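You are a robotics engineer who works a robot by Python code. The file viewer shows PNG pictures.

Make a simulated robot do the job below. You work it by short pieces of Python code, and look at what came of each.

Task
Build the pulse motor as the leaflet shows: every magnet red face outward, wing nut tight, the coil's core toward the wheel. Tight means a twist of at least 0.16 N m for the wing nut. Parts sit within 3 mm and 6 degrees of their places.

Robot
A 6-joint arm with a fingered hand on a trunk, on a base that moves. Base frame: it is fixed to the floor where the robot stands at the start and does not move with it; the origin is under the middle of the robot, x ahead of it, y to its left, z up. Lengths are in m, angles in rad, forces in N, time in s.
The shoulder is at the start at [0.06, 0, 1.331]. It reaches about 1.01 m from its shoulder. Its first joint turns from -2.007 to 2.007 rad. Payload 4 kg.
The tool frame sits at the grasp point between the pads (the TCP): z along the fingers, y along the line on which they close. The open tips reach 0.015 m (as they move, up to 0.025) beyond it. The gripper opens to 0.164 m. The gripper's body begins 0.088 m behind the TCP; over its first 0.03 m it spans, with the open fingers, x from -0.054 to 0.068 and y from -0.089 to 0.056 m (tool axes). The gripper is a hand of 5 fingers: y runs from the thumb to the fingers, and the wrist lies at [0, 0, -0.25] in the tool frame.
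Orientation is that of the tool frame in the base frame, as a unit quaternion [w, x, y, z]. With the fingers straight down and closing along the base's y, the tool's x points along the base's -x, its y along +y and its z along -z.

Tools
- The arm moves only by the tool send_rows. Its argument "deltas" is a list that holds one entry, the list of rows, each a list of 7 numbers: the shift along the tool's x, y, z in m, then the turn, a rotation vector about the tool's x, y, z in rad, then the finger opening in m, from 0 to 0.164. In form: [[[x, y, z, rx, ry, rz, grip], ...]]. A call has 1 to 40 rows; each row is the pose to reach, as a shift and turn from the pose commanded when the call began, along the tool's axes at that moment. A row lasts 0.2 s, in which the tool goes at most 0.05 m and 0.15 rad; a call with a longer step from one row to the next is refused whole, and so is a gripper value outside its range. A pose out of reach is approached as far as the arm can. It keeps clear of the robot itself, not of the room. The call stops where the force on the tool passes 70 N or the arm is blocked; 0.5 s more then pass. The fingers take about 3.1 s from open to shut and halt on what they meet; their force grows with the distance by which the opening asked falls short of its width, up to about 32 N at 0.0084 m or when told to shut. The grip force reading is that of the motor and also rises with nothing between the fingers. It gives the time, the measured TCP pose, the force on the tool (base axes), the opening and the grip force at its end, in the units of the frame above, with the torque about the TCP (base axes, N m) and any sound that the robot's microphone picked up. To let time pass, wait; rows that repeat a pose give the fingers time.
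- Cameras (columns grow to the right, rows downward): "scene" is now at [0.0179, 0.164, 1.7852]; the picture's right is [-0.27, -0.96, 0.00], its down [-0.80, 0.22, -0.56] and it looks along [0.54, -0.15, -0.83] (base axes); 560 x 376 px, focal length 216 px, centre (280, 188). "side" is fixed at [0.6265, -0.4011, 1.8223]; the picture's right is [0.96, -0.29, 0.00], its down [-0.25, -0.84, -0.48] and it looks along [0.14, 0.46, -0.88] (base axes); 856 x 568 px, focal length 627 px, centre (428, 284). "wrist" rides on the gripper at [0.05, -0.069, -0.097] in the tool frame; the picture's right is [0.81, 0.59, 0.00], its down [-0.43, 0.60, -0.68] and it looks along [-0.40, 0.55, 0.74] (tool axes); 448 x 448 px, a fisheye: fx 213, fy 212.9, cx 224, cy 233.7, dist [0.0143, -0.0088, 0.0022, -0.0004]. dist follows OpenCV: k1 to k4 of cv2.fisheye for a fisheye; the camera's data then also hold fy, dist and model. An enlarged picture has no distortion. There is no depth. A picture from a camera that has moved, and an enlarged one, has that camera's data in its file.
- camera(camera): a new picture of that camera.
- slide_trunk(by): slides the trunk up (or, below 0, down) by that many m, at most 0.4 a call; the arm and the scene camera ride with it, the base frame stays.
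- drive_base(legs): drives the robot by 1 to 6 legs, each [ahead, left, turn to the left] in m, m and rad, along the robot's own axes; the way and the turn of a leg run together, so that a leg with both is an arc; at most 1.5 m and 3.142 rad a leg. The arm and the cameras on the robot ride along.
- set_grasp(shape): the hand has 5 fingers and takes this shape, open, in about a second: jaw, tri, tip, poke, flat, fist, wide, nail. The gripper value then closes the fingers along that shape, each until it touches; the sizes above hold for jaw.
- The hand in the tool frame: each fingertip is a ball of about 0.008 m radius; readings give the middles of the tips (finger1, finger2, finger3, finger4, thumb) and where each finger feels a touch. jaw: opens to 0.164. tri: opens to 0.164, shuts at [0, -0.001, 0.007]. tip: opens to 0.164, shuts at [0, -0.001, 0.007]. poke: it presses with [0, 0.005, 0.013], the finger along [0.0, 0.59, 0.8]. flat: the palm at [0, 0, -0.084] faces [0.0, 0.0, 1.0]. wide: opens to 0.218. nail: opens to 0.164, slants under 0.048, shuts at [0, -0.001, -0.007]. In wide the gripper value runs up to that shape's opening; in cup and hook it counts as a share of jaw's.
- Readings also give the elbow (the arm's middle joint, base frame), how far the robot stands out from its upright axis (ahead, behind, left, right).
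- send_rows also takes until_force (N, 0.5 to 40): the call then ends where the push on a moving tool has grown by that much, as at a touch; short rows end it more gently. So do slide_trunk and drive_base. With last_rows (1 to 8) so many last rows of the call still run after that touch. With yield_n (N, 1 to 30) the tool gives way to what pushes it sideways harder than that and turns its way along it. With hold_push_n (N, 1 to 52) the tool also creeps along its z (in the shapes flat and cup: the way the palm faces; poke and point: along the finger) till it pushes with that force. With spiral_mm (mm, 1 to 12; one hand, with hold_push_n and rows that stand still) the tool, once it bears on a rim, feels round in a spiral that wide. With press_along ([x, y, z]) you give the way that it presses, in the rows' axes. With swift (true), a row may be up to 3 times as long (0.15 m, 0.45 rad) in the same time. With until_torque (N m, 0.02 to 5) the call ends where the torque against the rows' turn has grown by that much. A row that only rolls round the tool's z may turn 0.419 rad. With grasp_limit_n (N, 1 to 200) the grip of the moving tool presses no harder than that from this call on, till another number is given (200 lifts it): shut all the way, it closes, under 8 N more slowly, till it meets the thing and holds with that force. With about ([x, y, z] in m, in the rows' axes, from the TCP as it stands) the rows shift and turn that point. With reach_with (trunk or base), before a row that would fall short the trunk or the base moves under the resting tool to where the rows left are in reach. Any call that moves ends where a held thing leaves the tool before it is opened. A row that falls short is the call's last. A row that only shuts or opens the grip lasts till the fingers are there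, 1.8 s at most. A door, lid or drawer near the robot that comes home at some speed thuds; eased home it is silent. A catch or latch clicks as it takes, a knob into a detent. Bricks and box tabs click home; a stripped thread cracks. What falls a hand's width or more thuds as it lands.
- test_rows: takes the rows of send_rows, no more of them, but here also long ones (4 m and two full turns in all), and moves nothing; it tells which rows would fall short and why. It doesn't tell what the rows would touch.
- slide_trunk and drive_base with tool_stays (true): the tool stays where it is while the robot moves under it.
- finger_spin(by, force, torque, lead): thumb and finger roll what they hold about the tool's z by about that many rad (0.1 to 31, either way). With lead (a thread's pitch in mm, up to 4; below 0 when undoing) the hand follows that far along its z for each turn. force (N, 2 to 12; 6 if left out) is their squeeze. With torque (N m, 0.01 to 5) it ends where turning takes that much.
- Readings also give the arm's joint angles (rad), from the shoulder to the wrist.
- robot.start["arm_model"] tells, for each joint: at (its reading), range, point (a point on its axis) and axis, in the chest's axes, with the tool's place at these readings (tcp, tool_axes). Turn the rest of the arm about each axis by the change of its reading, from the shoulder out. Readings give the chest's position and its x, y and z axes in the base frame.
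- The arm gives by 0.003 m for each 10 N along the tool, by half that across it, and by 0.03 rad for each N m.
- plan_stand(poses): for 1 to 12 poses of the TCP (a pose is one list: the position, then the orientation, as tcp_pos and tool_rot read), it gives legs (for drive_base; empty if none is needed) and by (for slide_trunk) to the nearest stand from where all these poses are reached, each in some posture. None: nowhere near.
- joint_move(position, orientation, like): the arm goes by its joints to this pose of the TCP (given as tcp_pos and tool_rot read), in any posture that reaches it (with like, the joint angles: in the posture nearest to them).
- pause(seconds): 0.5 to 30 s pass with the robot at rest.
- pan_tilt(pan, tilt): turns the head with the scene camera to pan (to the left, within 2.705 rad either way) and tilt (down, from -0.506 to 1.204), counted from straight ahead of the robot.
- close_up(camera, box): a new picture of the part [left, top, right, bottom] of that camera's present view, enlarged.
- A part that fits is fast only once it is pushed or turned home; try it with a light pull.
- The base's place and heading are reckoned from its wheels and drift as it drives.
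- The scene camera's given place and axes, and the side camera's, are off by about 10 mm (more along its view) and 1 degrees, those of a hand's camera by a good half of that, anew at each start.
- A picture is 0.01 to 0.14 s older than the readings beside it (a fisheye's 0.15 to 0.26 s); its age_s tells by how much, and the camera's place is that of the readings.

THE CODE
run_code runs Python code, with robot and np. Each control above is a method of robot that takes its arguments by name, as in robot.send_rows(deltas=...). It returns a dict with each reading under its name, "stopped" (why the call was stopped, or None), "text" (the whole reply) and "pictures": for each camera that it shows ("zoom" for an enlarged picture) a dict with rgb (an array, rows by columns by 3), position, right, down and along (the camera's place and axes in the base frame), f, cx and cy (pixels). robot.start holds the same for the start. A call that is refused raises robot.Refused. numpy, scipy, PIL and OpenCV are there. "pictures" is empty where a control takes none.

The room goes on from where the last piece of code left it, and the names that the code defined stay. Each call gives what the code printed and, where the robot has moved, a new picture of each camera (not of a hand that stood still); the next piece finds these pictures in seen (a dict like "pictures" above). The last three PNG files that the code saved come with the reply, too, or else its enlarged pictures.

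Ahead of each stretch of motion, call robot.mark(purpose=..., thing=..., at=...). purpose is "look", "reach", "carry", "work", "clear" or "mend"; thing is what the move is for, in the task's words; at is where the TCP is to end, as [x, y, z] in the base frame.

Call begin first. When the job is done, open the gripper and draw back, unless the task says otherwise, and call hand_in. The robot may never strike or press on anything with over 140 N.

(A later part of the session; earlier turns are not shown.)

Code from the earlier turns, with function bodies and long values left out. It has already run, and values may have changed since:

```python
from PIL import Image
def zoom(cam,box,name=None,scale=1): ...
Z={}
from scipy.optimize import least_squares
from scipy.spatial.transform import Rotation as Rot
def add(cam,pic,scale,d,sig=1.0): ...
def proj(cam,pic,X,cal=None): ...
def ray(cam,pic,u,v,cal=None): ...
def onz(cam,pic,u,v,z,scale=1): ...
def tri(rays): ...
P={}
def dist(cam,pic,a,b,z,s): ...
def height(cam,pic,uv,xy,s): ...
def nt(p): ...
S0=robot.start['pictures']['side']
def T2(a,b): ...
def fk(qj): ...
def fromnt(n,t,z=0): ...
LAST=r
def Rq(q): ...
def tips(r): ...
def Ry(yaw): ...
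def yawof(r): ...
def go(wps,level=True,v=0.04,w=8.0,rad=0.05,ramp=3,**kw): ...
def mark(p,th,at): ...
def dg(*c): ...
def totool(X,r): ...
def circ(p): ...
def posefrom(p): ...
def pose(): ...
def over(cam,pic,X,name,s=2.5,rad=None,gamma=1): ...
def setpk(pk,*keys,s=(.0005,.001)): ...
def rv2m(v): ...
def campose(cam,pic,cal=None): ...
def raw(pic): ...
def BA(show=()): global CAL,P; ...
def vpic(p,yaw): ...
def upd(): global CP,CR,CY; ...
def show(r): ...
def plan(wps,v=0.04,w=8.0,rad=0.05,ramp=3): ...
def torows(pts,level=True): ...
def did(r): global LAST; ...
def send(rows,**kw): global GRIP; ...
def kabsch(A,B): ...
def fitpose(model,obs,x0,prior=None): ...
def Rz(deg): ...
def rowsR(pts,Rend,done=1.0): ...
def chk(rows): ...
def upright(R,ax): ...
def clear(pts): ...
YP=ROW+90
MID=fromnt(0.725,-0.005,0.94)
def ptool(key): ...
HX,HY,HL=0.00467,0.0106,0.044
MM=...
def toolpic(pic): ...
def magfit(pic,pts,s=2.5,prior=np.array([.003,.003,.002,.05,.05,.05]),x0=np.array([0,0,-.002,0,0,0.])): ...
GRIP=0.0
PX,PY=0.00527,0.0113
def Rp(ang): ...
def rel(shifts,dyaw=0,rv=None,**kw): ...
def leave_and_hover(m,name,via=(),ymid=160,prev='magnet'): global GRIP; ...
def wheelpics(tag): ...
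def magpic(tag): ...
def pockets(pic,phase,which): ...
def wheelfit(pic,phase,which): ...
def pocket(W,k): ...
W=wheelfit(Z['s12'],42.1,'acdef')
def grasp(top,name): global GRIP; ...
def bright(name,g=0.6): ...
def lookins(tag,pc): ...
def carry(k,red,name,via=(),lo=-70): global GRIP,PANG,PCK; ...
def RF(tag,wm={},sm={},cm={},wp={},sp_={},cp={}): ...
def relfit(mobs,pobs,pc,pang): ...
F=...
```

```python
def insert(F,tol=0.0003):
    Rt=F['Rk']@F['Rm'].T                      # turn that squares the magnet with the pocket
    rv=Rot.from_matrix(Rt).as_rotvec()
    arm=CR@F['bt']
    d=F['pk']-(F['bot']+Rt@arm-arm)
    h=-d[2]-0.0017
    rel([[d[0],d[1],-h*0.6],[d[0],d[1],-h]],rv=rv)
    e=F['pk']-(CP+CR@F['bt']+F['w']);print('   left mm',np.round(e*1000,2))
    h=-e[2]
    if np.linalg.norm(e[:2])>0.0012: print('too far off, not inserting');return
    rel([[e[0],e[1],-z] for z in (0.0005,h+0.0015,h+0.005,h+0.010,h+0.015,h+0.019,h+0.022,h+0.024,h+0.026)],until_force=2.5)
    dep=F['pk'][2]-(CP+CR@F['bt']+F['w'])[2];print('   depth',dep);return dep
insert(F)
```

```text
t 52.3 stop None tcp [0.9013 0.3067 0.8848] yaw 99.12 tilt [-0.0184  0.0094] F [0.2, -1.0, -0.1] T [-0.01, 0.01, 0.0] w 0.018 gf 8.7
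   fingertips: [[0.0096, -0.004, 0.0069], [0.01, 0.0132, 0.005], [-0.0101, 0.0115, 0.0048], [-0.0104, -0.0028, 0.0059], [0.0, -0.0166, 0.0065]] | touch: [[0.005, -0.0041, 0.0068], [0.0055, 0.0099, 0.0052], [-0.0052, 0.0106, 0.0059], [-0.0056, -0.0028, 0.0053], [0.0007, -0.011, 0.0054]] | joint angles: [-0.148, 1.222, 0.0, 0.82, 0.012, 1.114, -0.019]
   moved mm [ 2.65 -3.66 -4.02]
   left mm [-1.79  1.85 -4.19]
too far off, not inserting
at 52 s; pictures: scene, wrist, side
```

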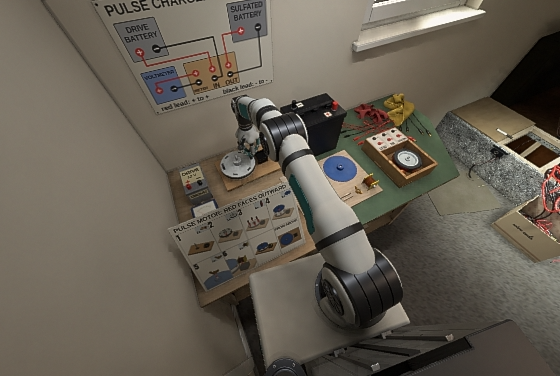

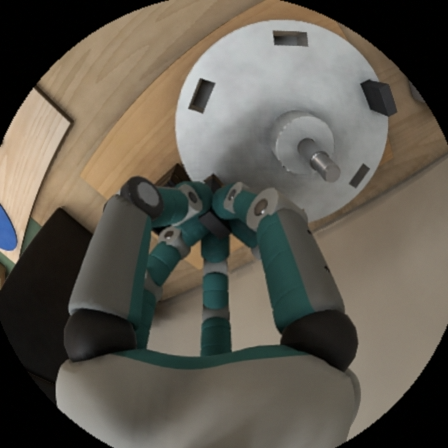

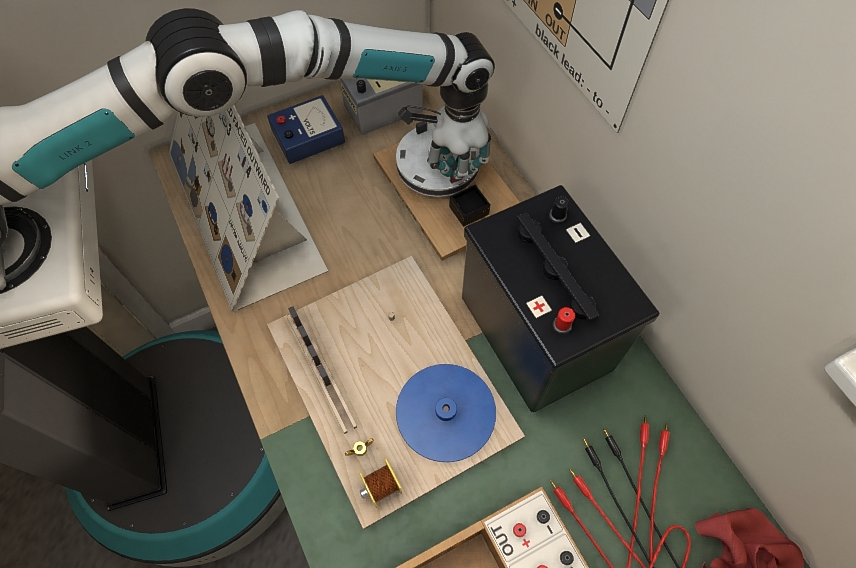

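```python
def left(F): return F['pk']-(CP+CR@F['bt']+F['w'])
e=left(F)
rel([[e[0]*0.8,e[1]*0.8,-0.0016]])
print(left(F)*1000)
lookins('15',PCK)
```

```text
t 52.8 stop None tcp [0.8992 0.3089 0.8825] yaw 99.02 tilt [-0.0194  0.0066] F [0.3, -0.2, -0.7] T [-0.01, 0.0, 0.03] w 0.018 gf 8.4
   fingertips: [[0.0096, -0.004, 0.0069], [0.01, 0.0132, 0.005], [-0.0103, 0.0116, 0.0059], [-0.0104, -0.0028, 0.0059], [0.0, -0.0166, 0.0065]] | touch: [[0.0045, -0.0031, 0.0066], [0.0055, 0.0097, 0.0053], [-0.005, 0.0113, 0.0051], [-0.0054, -0.0032, 0.0063], [-0.0003, -0.0113, 0.0063]] | joint angles: [-0.152, 1.218, 0.0, 0.833, 0.012, 1.108, -0.016]
   moved mm [-2.16  2.21 -2.27]
[ 0.4053 -0.2523 -1.9168]
at 53 s; pictures: scene, wrist, side, a.png, b.png, c.png
```

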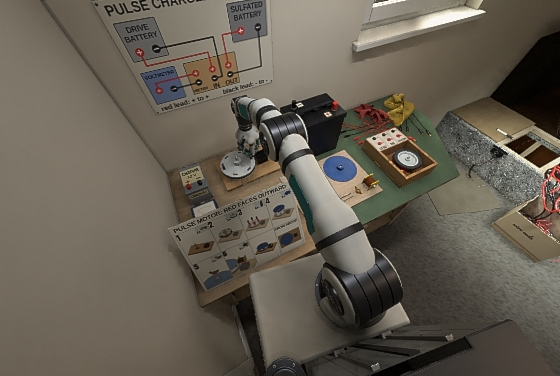

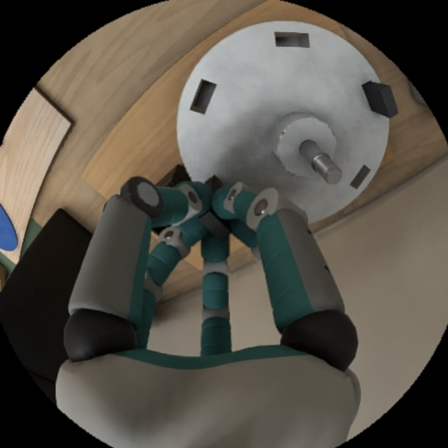

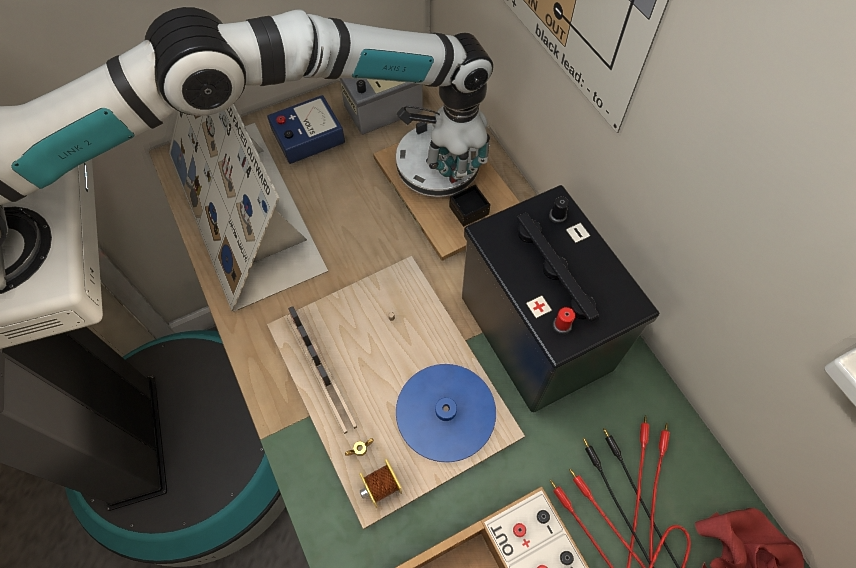

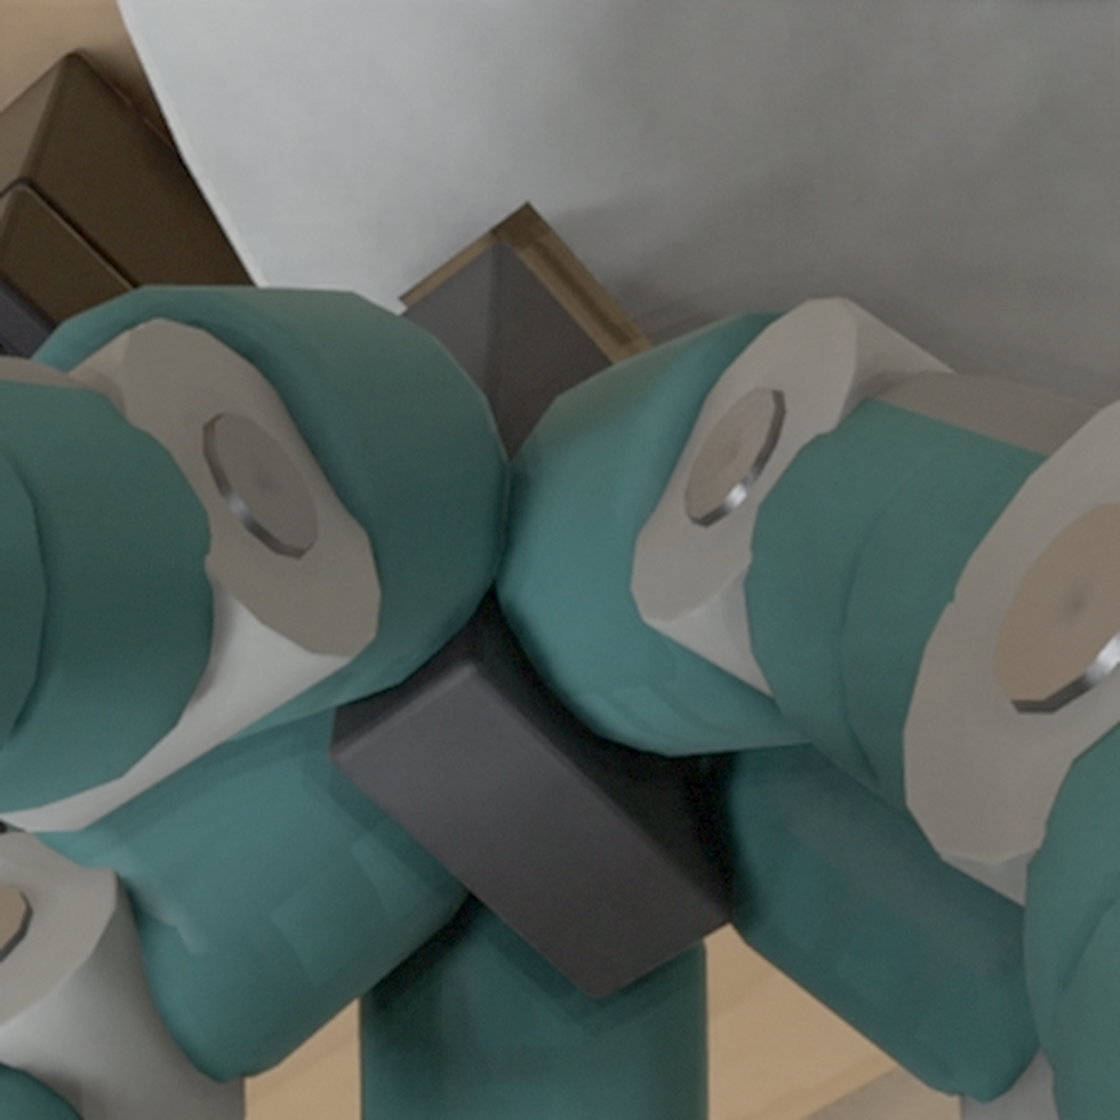

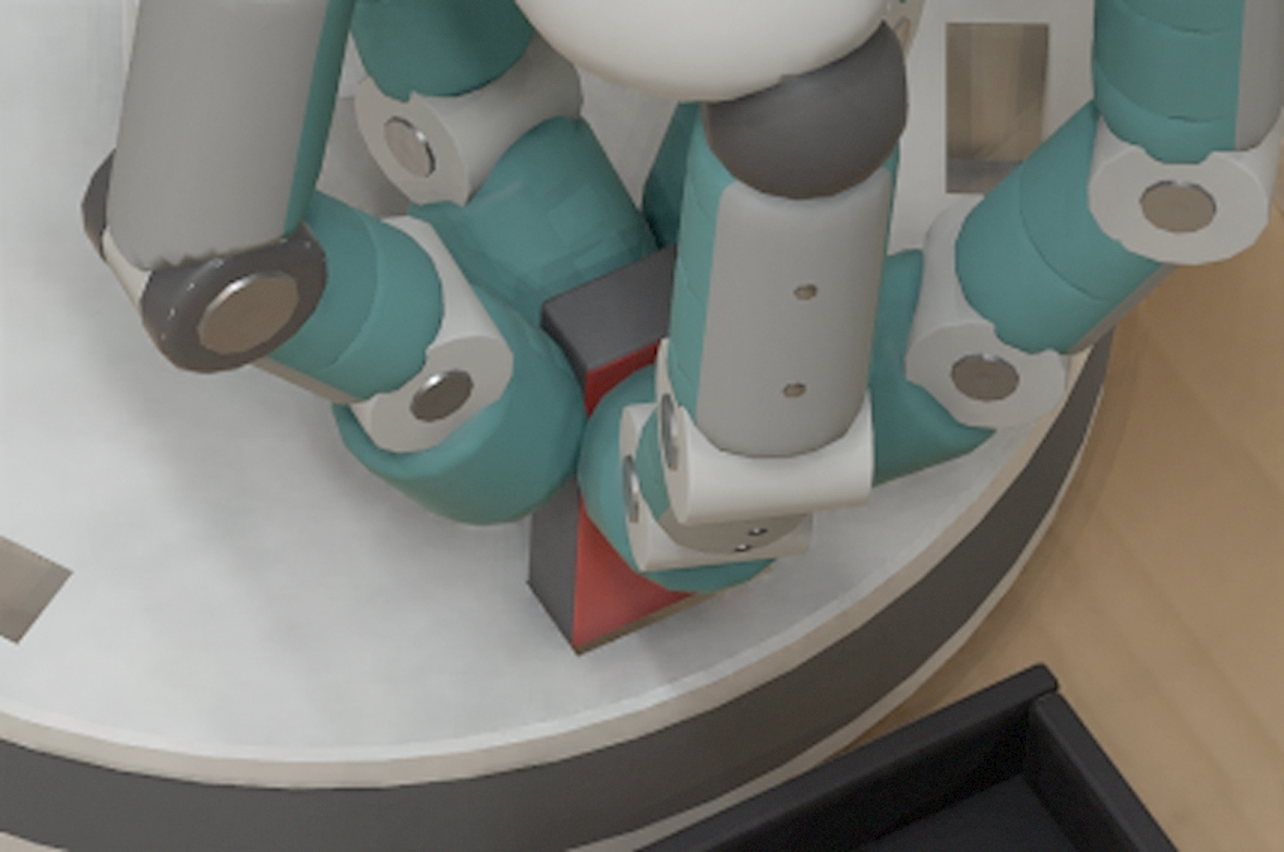

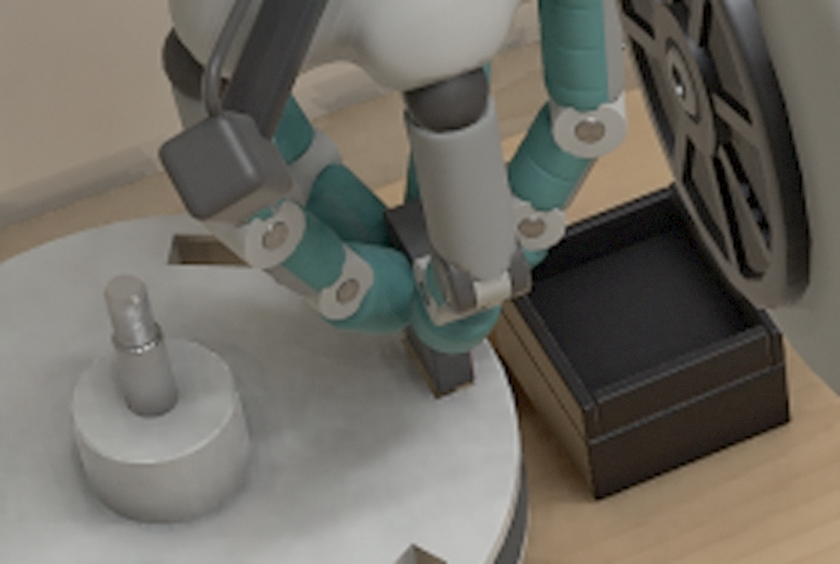

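```python
WM14={'t+-':(467,664),'t--':(329,753),'t-+':(595,1001),'t++':(733,921),'b+-':(497,242)}
F=RF('15',WM14,{'t+-':(541,305),'t--':(587,373),'b+-':(528,583),'b--':(574,646)},{'b+-':(437,393),'b--':(472,381)},
 {'+-':(528,202),'--':(399,298)},{'+-':(527,581),'--':(580,656)},{'+-':(438,399),'--':(475,385)})
print(F['bt'],LAST['tcp_pos'])
```

```text
res [ 0.6 -1.5 -2.   1.4 -0.7 -0.3 -0.1 -0.4  2.  -3.4  0.4 -0.8  1.1 -1.8  1.2 -0.9  0.9  0.7  2.4 -0.2  2.3 -1.4  0.2  2.2  0.2  2.3 -1.1  1.7 -2.5  0.7 -3.2
  1.2 -1.3  0.3]
x mm [ -1.3  -1.5   1.3  -3.  -20.7  39.1  -0.2   0.1   2.1  -0.1  -1.9   0.2  -0.3   0.   -0.5   0.1]
bottom-pocket base [-0.95 -1.21  2.45] +- [0.12 0.15 0.18] pocket axes [-1.01 -1.17 -2.45] axis tilt [0.0011 0.0033] dyaw -0.2 +- 0.29
[ 0.0004 -0.0003  0.0398] [0.8998, 0.3066, 0.8832]
at 53 s; pictures: none, as the robot has not moved
```

```python
print(Z['w15']['age_s'],Z['s15']['age_s'])
did(robot.pause(seconds=0.5));print(LAST['tcp_pos'])
lookins('16',PCK)
for c in 'wsc': print(c,np.abs(Z[c+'16']['rgb'].astype(float)-Z[c+'15']['rgb']).mean())
```

```text
0.182 0.089
t 53.3 stop None tcp [0.8994 0.3089 0.8825] yaw 99.02 tilt [-0.0194  0.0068] F [-0.9, 0.4, -1.0] T [-0.01, 0.02, -0.01] w 0.018 gf 8.5
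   mean force: [-0.05, 0.32, -0.5] | fingertips: [[0.0096, -0.004, 0.0069], [0.01, 0.0132, 0.005], [-0.0103, 0.0116, 0.0059], [-0.0104, -0.0028, 0.0059], [0.0, -0.0166, 0.0065]] | touch: [[0.0052, -0.0029, 0.0069], [0.0061, 0.0101, 0.0052], [-0.0052, 0.0108, 0.0065], [-0.0049, -0.003, 0.0063], [0.0001, -0.011, 0.006]] | joint angles: [-0.152, 1.218, 0.0, 0.831, 0.012, 1.108, -0.016]
[0.8999, 0.3065, 0.8833]
w 2.845286259034864
s 1.5978696360405422
c 2.5240913120567376
at 53 s; pictures: scene, wrist, side, a.png, b.png, c.png
```

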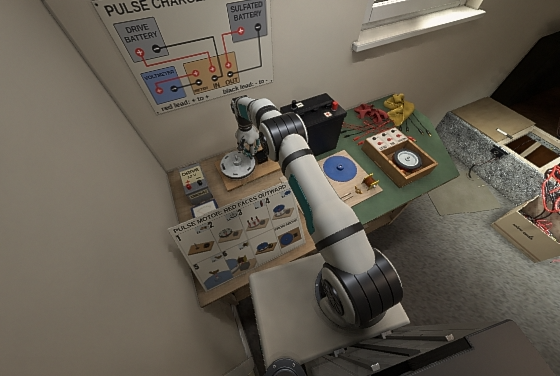

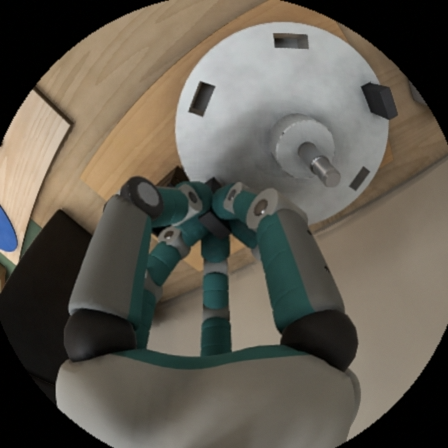

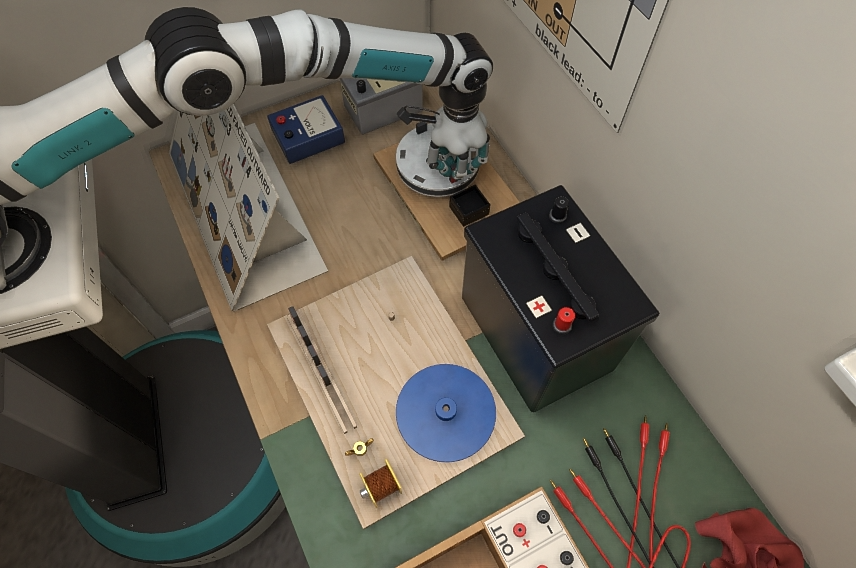

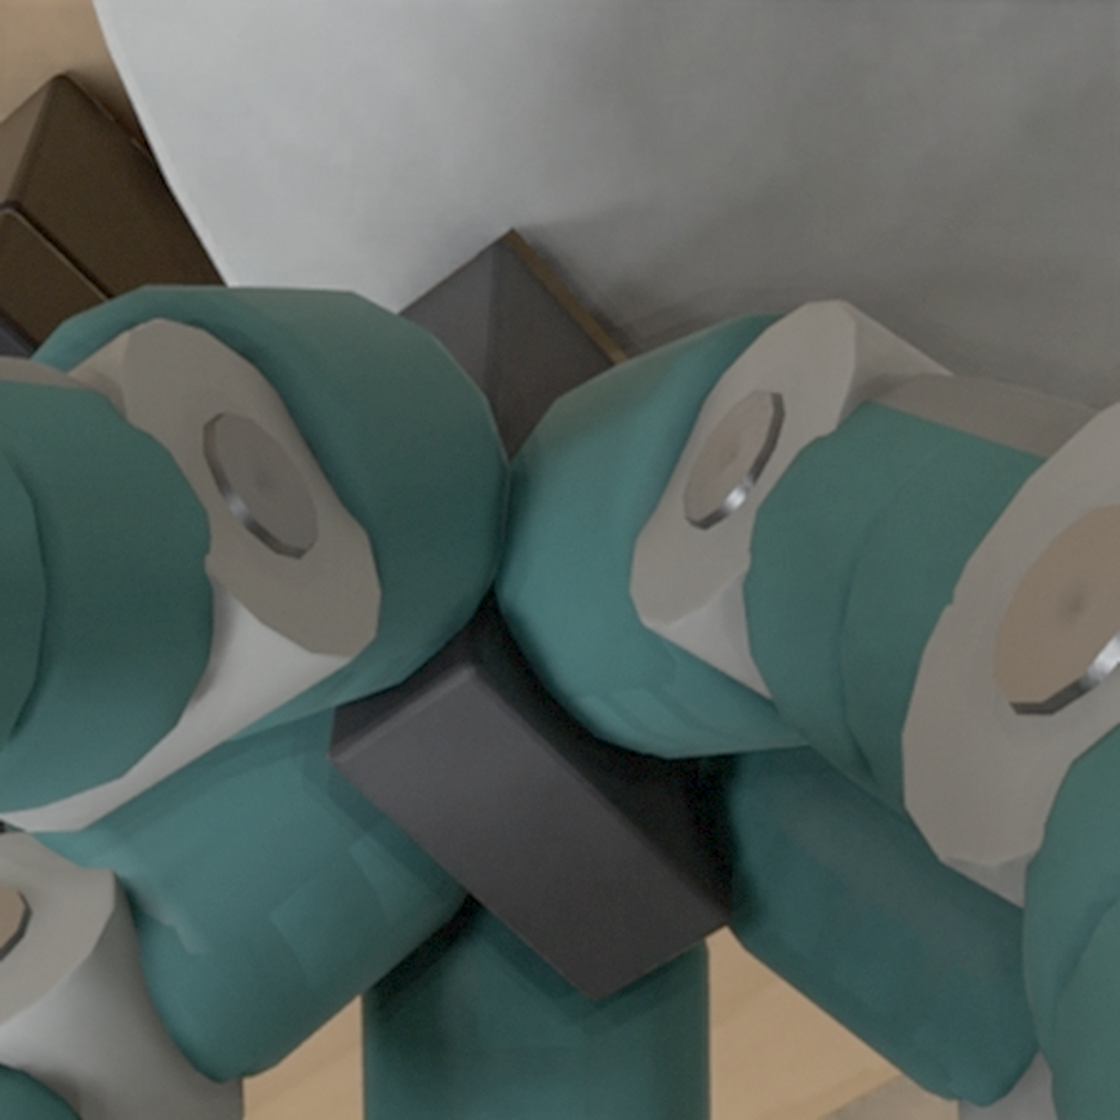

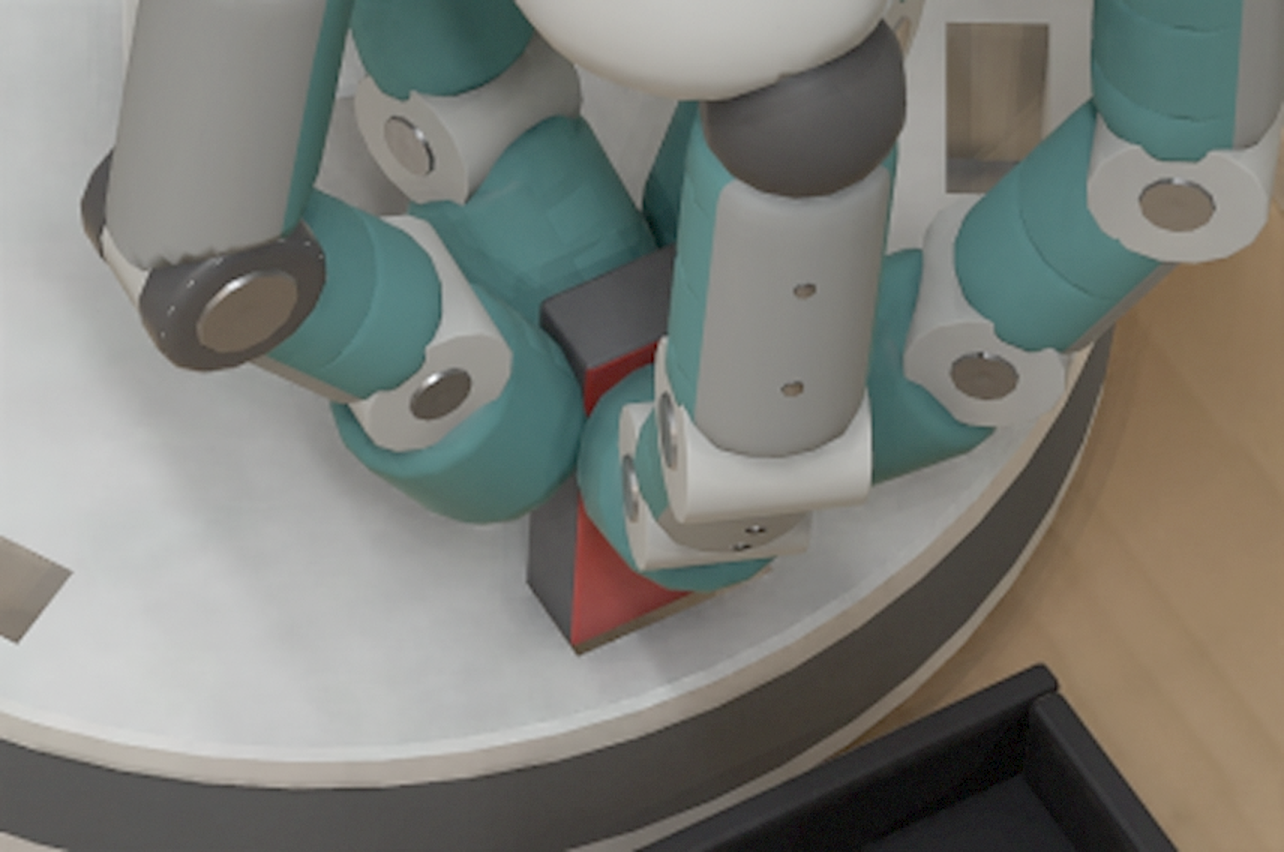

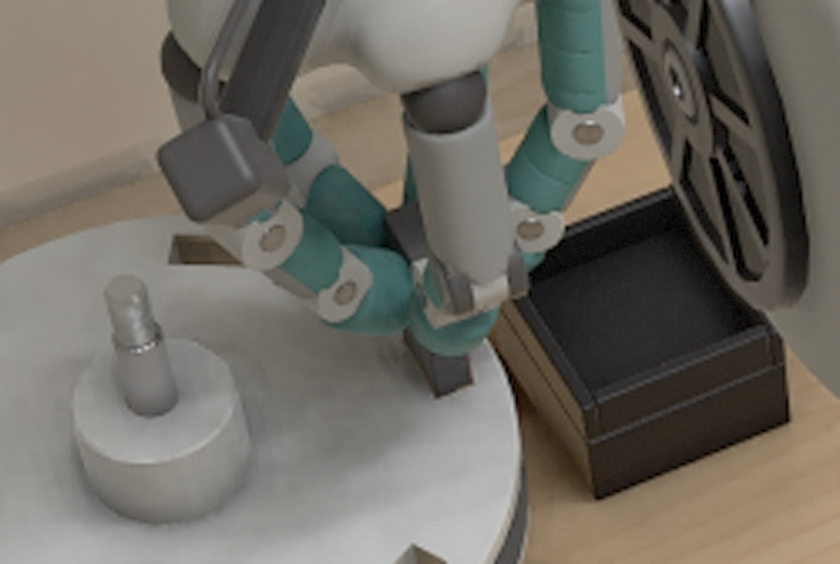

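```python
F=RF('16',WM14,{'t+-':(540,304),'t--':(586,372),'b+-':(527,582),'b--':(573,645)},{'b+-':(434,395),'b--':(469,383)},
 {'+-':(513,228)},{'+-':(527,581),'--':(580,656)},{'+-':(438,399),'--':(475,385)})
print(F['bt'])
```

```text
res [ 0.7 -0.7 -1.2  2.1 -0.5 -0.6 -0.5 -0.6  2.3 -1.2 -0.5 -0.3  0.4 -1.4  0.6 -0.7  0.5  0.8  2.1  1.   1.9 -0.2 -0.7  0.9  0.2  1.1 -1.1  0.1 -2.8  0.1 -0.9
 -0.9]
x mm [ -1.4  -0.4   0.1  -2.7 -21.7  41.9  -0.    0.    3.2  -0.7  -0.5  -0.3  -0.1  -0.   -0.4   0. ]
bottom-pocket base [-0.94 -0.05  1.03] +- [0.13 0.17 0.2 ] pocket axes [ 0.13 -0.93 -1.03] axis tilt [0.0021 0.0037] dyaw -0.29 +- 0.29
[-0.      0.0003  0.0406]
at 53 s; pictures: none, as the robot has not moved
```

```python
def down(F,e=None):
    e=left(F) if e is None else e;h=-left(F)[2]
    rel([[e[0],e[1],-z] for z in (0.0,h*0.5+0.0003,h+0.002,h+0.005,h+0.010,h+0.015,h+0.019,h+0.022,h+0.0245,h+0.027)],until_force=2.5)
    dep=left(F)[2];print('   depth',dep,left(F)*1000);return dep
down(F,np.array([0.0008,0.0001]))
```

```text
t 56.0 stop stopped in row 10: the force on the tool changed by as much as was asked; the commanded pose now lies on the row's line, as far along as the tool got tcp [0.9004 0.3096 0.8595] yaw 99.14 tilt [-0.018   0.0099] F [0.5, 0.0, 1.3] T [0.0, -0.03, 0.0] w 0.0172 gf 9.8
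   fingertips: [[0.0101, -0.0038, 0.0065], [0.01, 0.0132, 0.005], [-0.0103, 0.0116, 0.0059], [-0.0104, -0.0028, 0.0059], [0.0, -0.0166, 0.0065]] | touch: [[0.005, -0.0031, 0.0063], [0.0058, 0.0105, 0.0046], [-0.0052, 0.0108, 0.006], [-0.0049, -0.0033, 0.0059], [-0.0003, -0.0112, 0.0048]] | joint angles: [-0.152, 1.267, 0.0, 0.799, 0.014, 1.089, -0.016] | stopped in row 10: the force on the tool changed by as much as was asked; the commanded pose now lies on the row's line, as far along as the tool got
   moved mm [  1.01   0.67 -23.02]
   depth 0.021985875739898963 [-0.1294 -0.7483 21.9859]
at 56 s; pictures: scene, wrist, side
```

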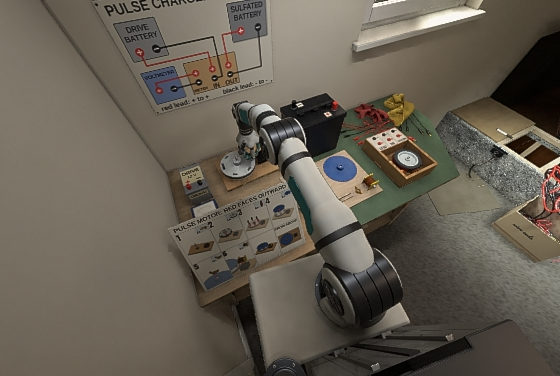

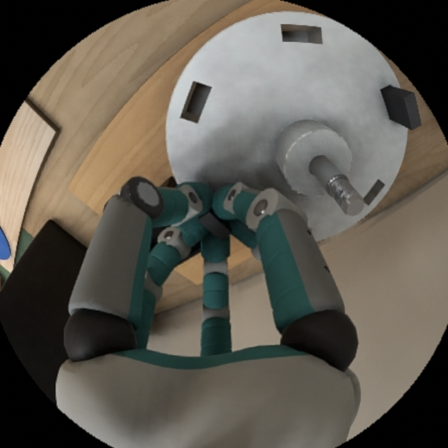

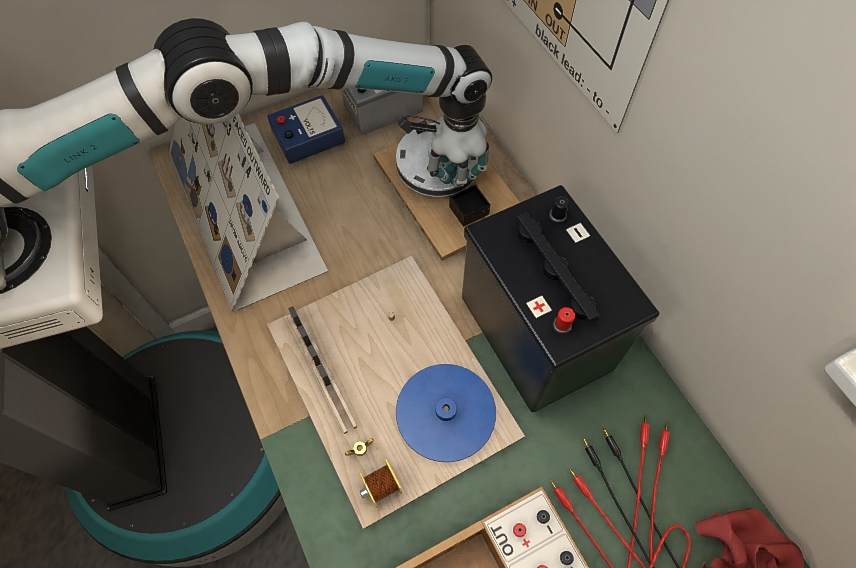

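```python
def grasp(top,name):
    global GRIP
    tgt=top+[0,0,-0.0010]
    mark('reach',name,tgt)
    pts=plan([(tgt,YP,0.033)],v=0.012,ramp=2)
    pts=np.vstack([pts,np.r_[tgt,YP,0.0],np.r_[tgt,YP,0.0],np.r_[tgt,YP,0.0]])
    send(torows(pts),grasp_limit_n=12)
leave_and_hover('m4','magnet 3',prev='magnet 2',ymid=150)
wheelpics('17');W=wheelfit(Z['s17'],W[2],'acdf')
magpic('17');over('wrist',Z['w17'],[P['m4']+Ry(YP)@MM[k] for k in MM],'a.png',2)
if np.linalg.norm((CP-P['m4'])[:2])<0.004 and not LAST['stopped']: grasp(P['m4'],'magnet 3')
```

```text
17 [0.08  0.057]
t 61.4 stop None tcp [0.5599 0.0023 0.8566] yaw 191.04 tilt [-0.0023 -0.0027] F [-0.1, -0.3, 0.4] T [0.02, 0.02, 0.03] w 0.0323 gf 0.1
   fingertips: [[0.0238, -0.0076, 0.0069], [0.0151, 0.0194, 0.0075], [-0.0148, 0.0215, 0.007], [-0.0247, -0.0083, 0.0077], [-0.0002, -0.0253, 0.0073]] | joint angles: [0.476, 0.606, 0.0, 2.154, -0.009, 0.38, -2.238]
wheel [ 0.8856  0.3785 41.1322] res [-0.1  -0.09 -0.09  0.02  0.03  0.09  0.17 -0.02 -0.02 -0.02]
t 64.0 stop None tcp [0.5626 0.0007 0.8336] yaw 191.62 tilt [-0.0005  0.0052] F [0.5, -0.3, -0.1] T [-0.01, -0.02, 0.02] w 0.0155 gf 7.8
   mean force: [0.01, -0.12, 0.37] | fingertips: [[0.0109, -0.003, 0.007], [0.0103, 0.0132, 0.0065], [-0.0101, 0.0123, 0.0058], [-0.0102, -0.003, 0.0076], [0.0, -0.0175, 0.0068]] | touch: [[0.0052, -0.0033, 0.0066], [0.0043, 0.0104, 0.0076], [-0.0057, 0.01, 0.0069], [-0.0052, -0.0025, 0.0061], [-0.0003, -0.012, 0.0056]] | joint angles: [0.485, 0.672, 0.0, 2.128, 0.016, 0.346, -2.276]
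at 64 s; pictures: scene, wrist, side, b.png, a.png
```

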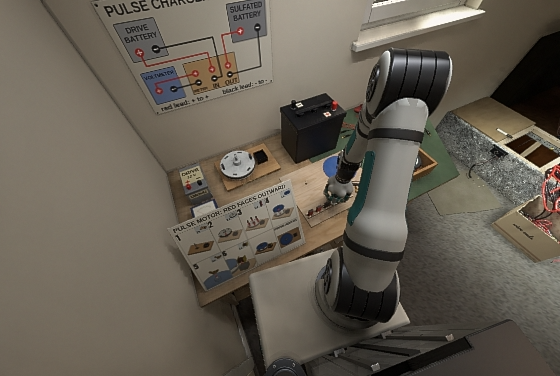

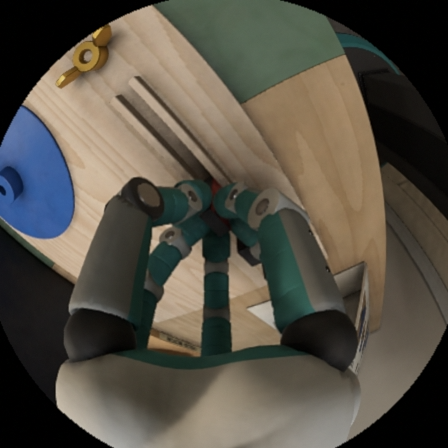

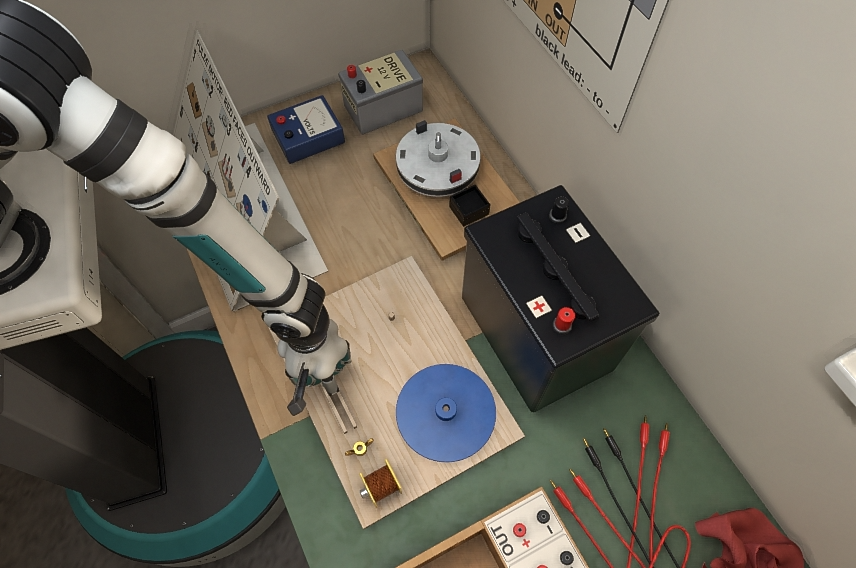

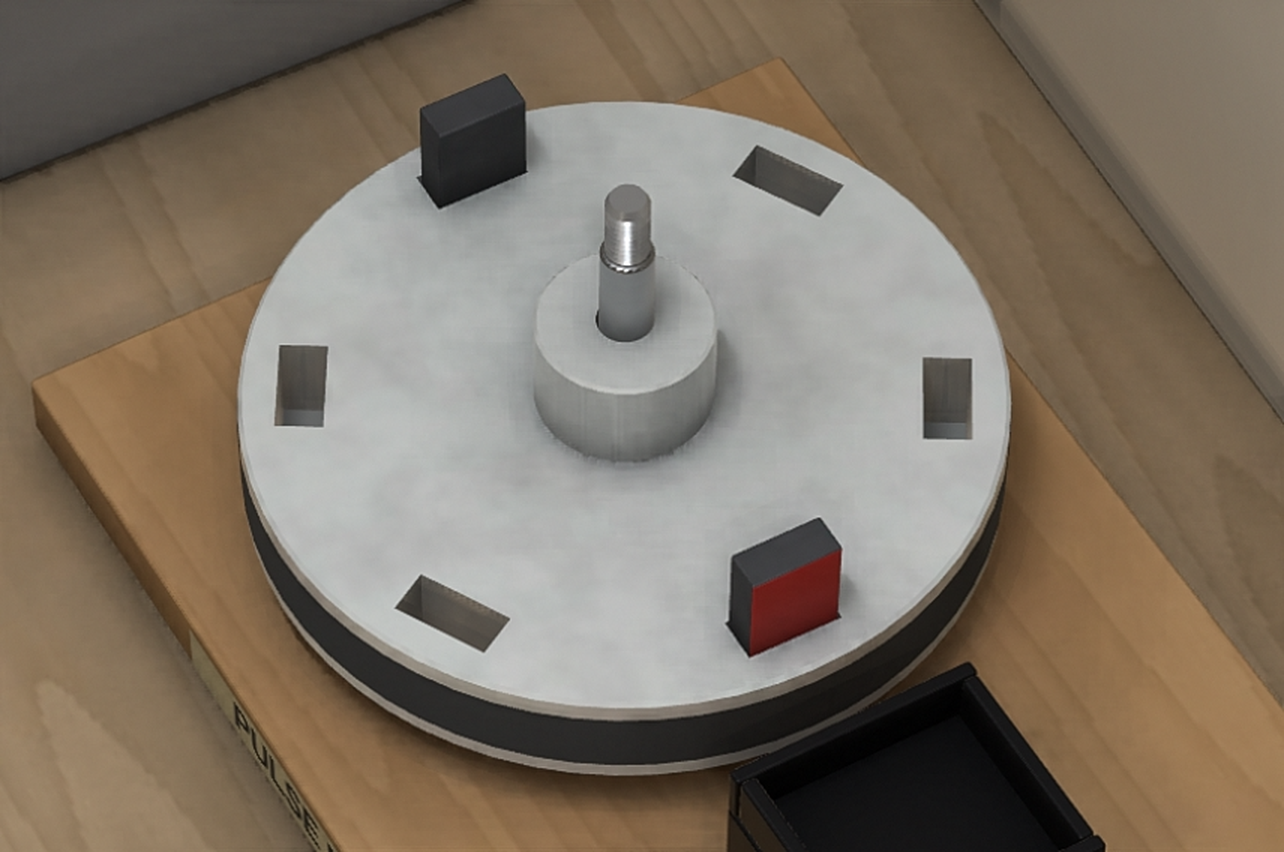

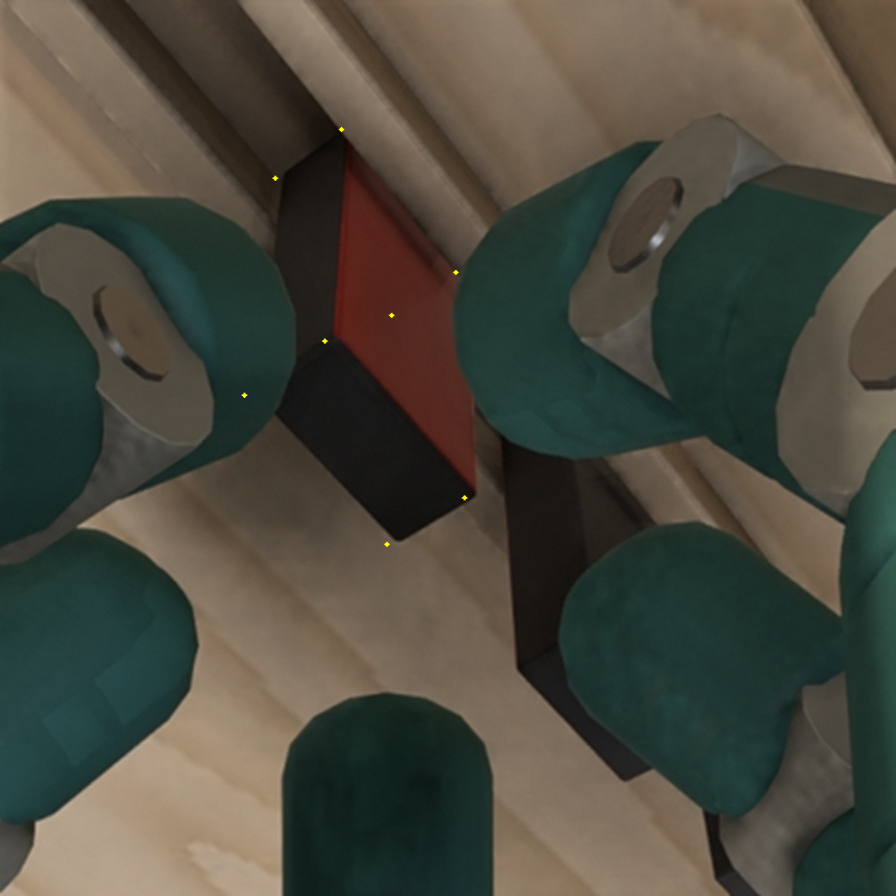

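```python
def carry(k,red,name,via=(),lo=-70,f=(0.05,0.45,0.85),w=8.0):
    global GRIP,PCK,PANG
    GRIP=0.0
    pc,ang=pocket(W,k);yw=ang if red=='+' else ang-180
    yw=(yw-lo)%360+lo
    tgt=pc+[0,0,CP[2]-0.7905+0.0055]
    dy=yw-YP
    wps=[(CP+[0,0,0.085],YP+dy*f[0],0),(MID+[0,0,-.005],YP+dy*f[1],0)]+[(v,YP+dy*f[2],0) for v in via]+[(tgt+[0,0,0.04],yw-dy*0.01,0),(tgt+[0,0,0.006],yw,0)]
    pts=plan(wps,rad=[0.045,0.1]+[0.05]*len(via)+[0.025],w=w)
    pts=np.vstack([pts]+[np.r_[tgt+[0,0,z],yw,0] for z in (0.002,0,0)])
    print(len(pts),clear(pts),'yaw',yw)
    mark('carry',name,tgt-[0,0,.028])
    PCK,PANG=pc,yw
    return pts
send(chk(torows(carry('d','+','magnet 3'))))
lookins('18',PCK)
```

```text
19 [0.081 0.061] yaw 221.13223743332367
t 68.4 stop None tcp [0.8333 0.3304 0.8891] yaw 221.12 tilt [ 0.0004 -0.0061] F [1.0, 0.3, -1.0] T [0.01, 0.0, 0.01] w 0.0154 gf 8.0
   fingertips: [[0.0099, -0.0037, 0.0064], [0.0106, 0.0123, 0.0058], [-0.0104, 0.0136, 0.006], [-0.0102, -0.0024, 0.0056], [0.0, -0.0175, 0.0068]] | touch: [[0.0042, -0.0028, 0.0065], [0.0048, 0.0097, 0.0052], [-0.0051, 0.0105, 0.0064], [-0.005, -0.0027, 0.0066], [-0.0001, -0.0118, 0.0057]] | joint angles: [-0.208, 0.99, 0.0, 1.257, -0.009, 0.897, -2.077]
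at 68 s; pictures: scene, wrist, side, a.png, b.png, c.png
```

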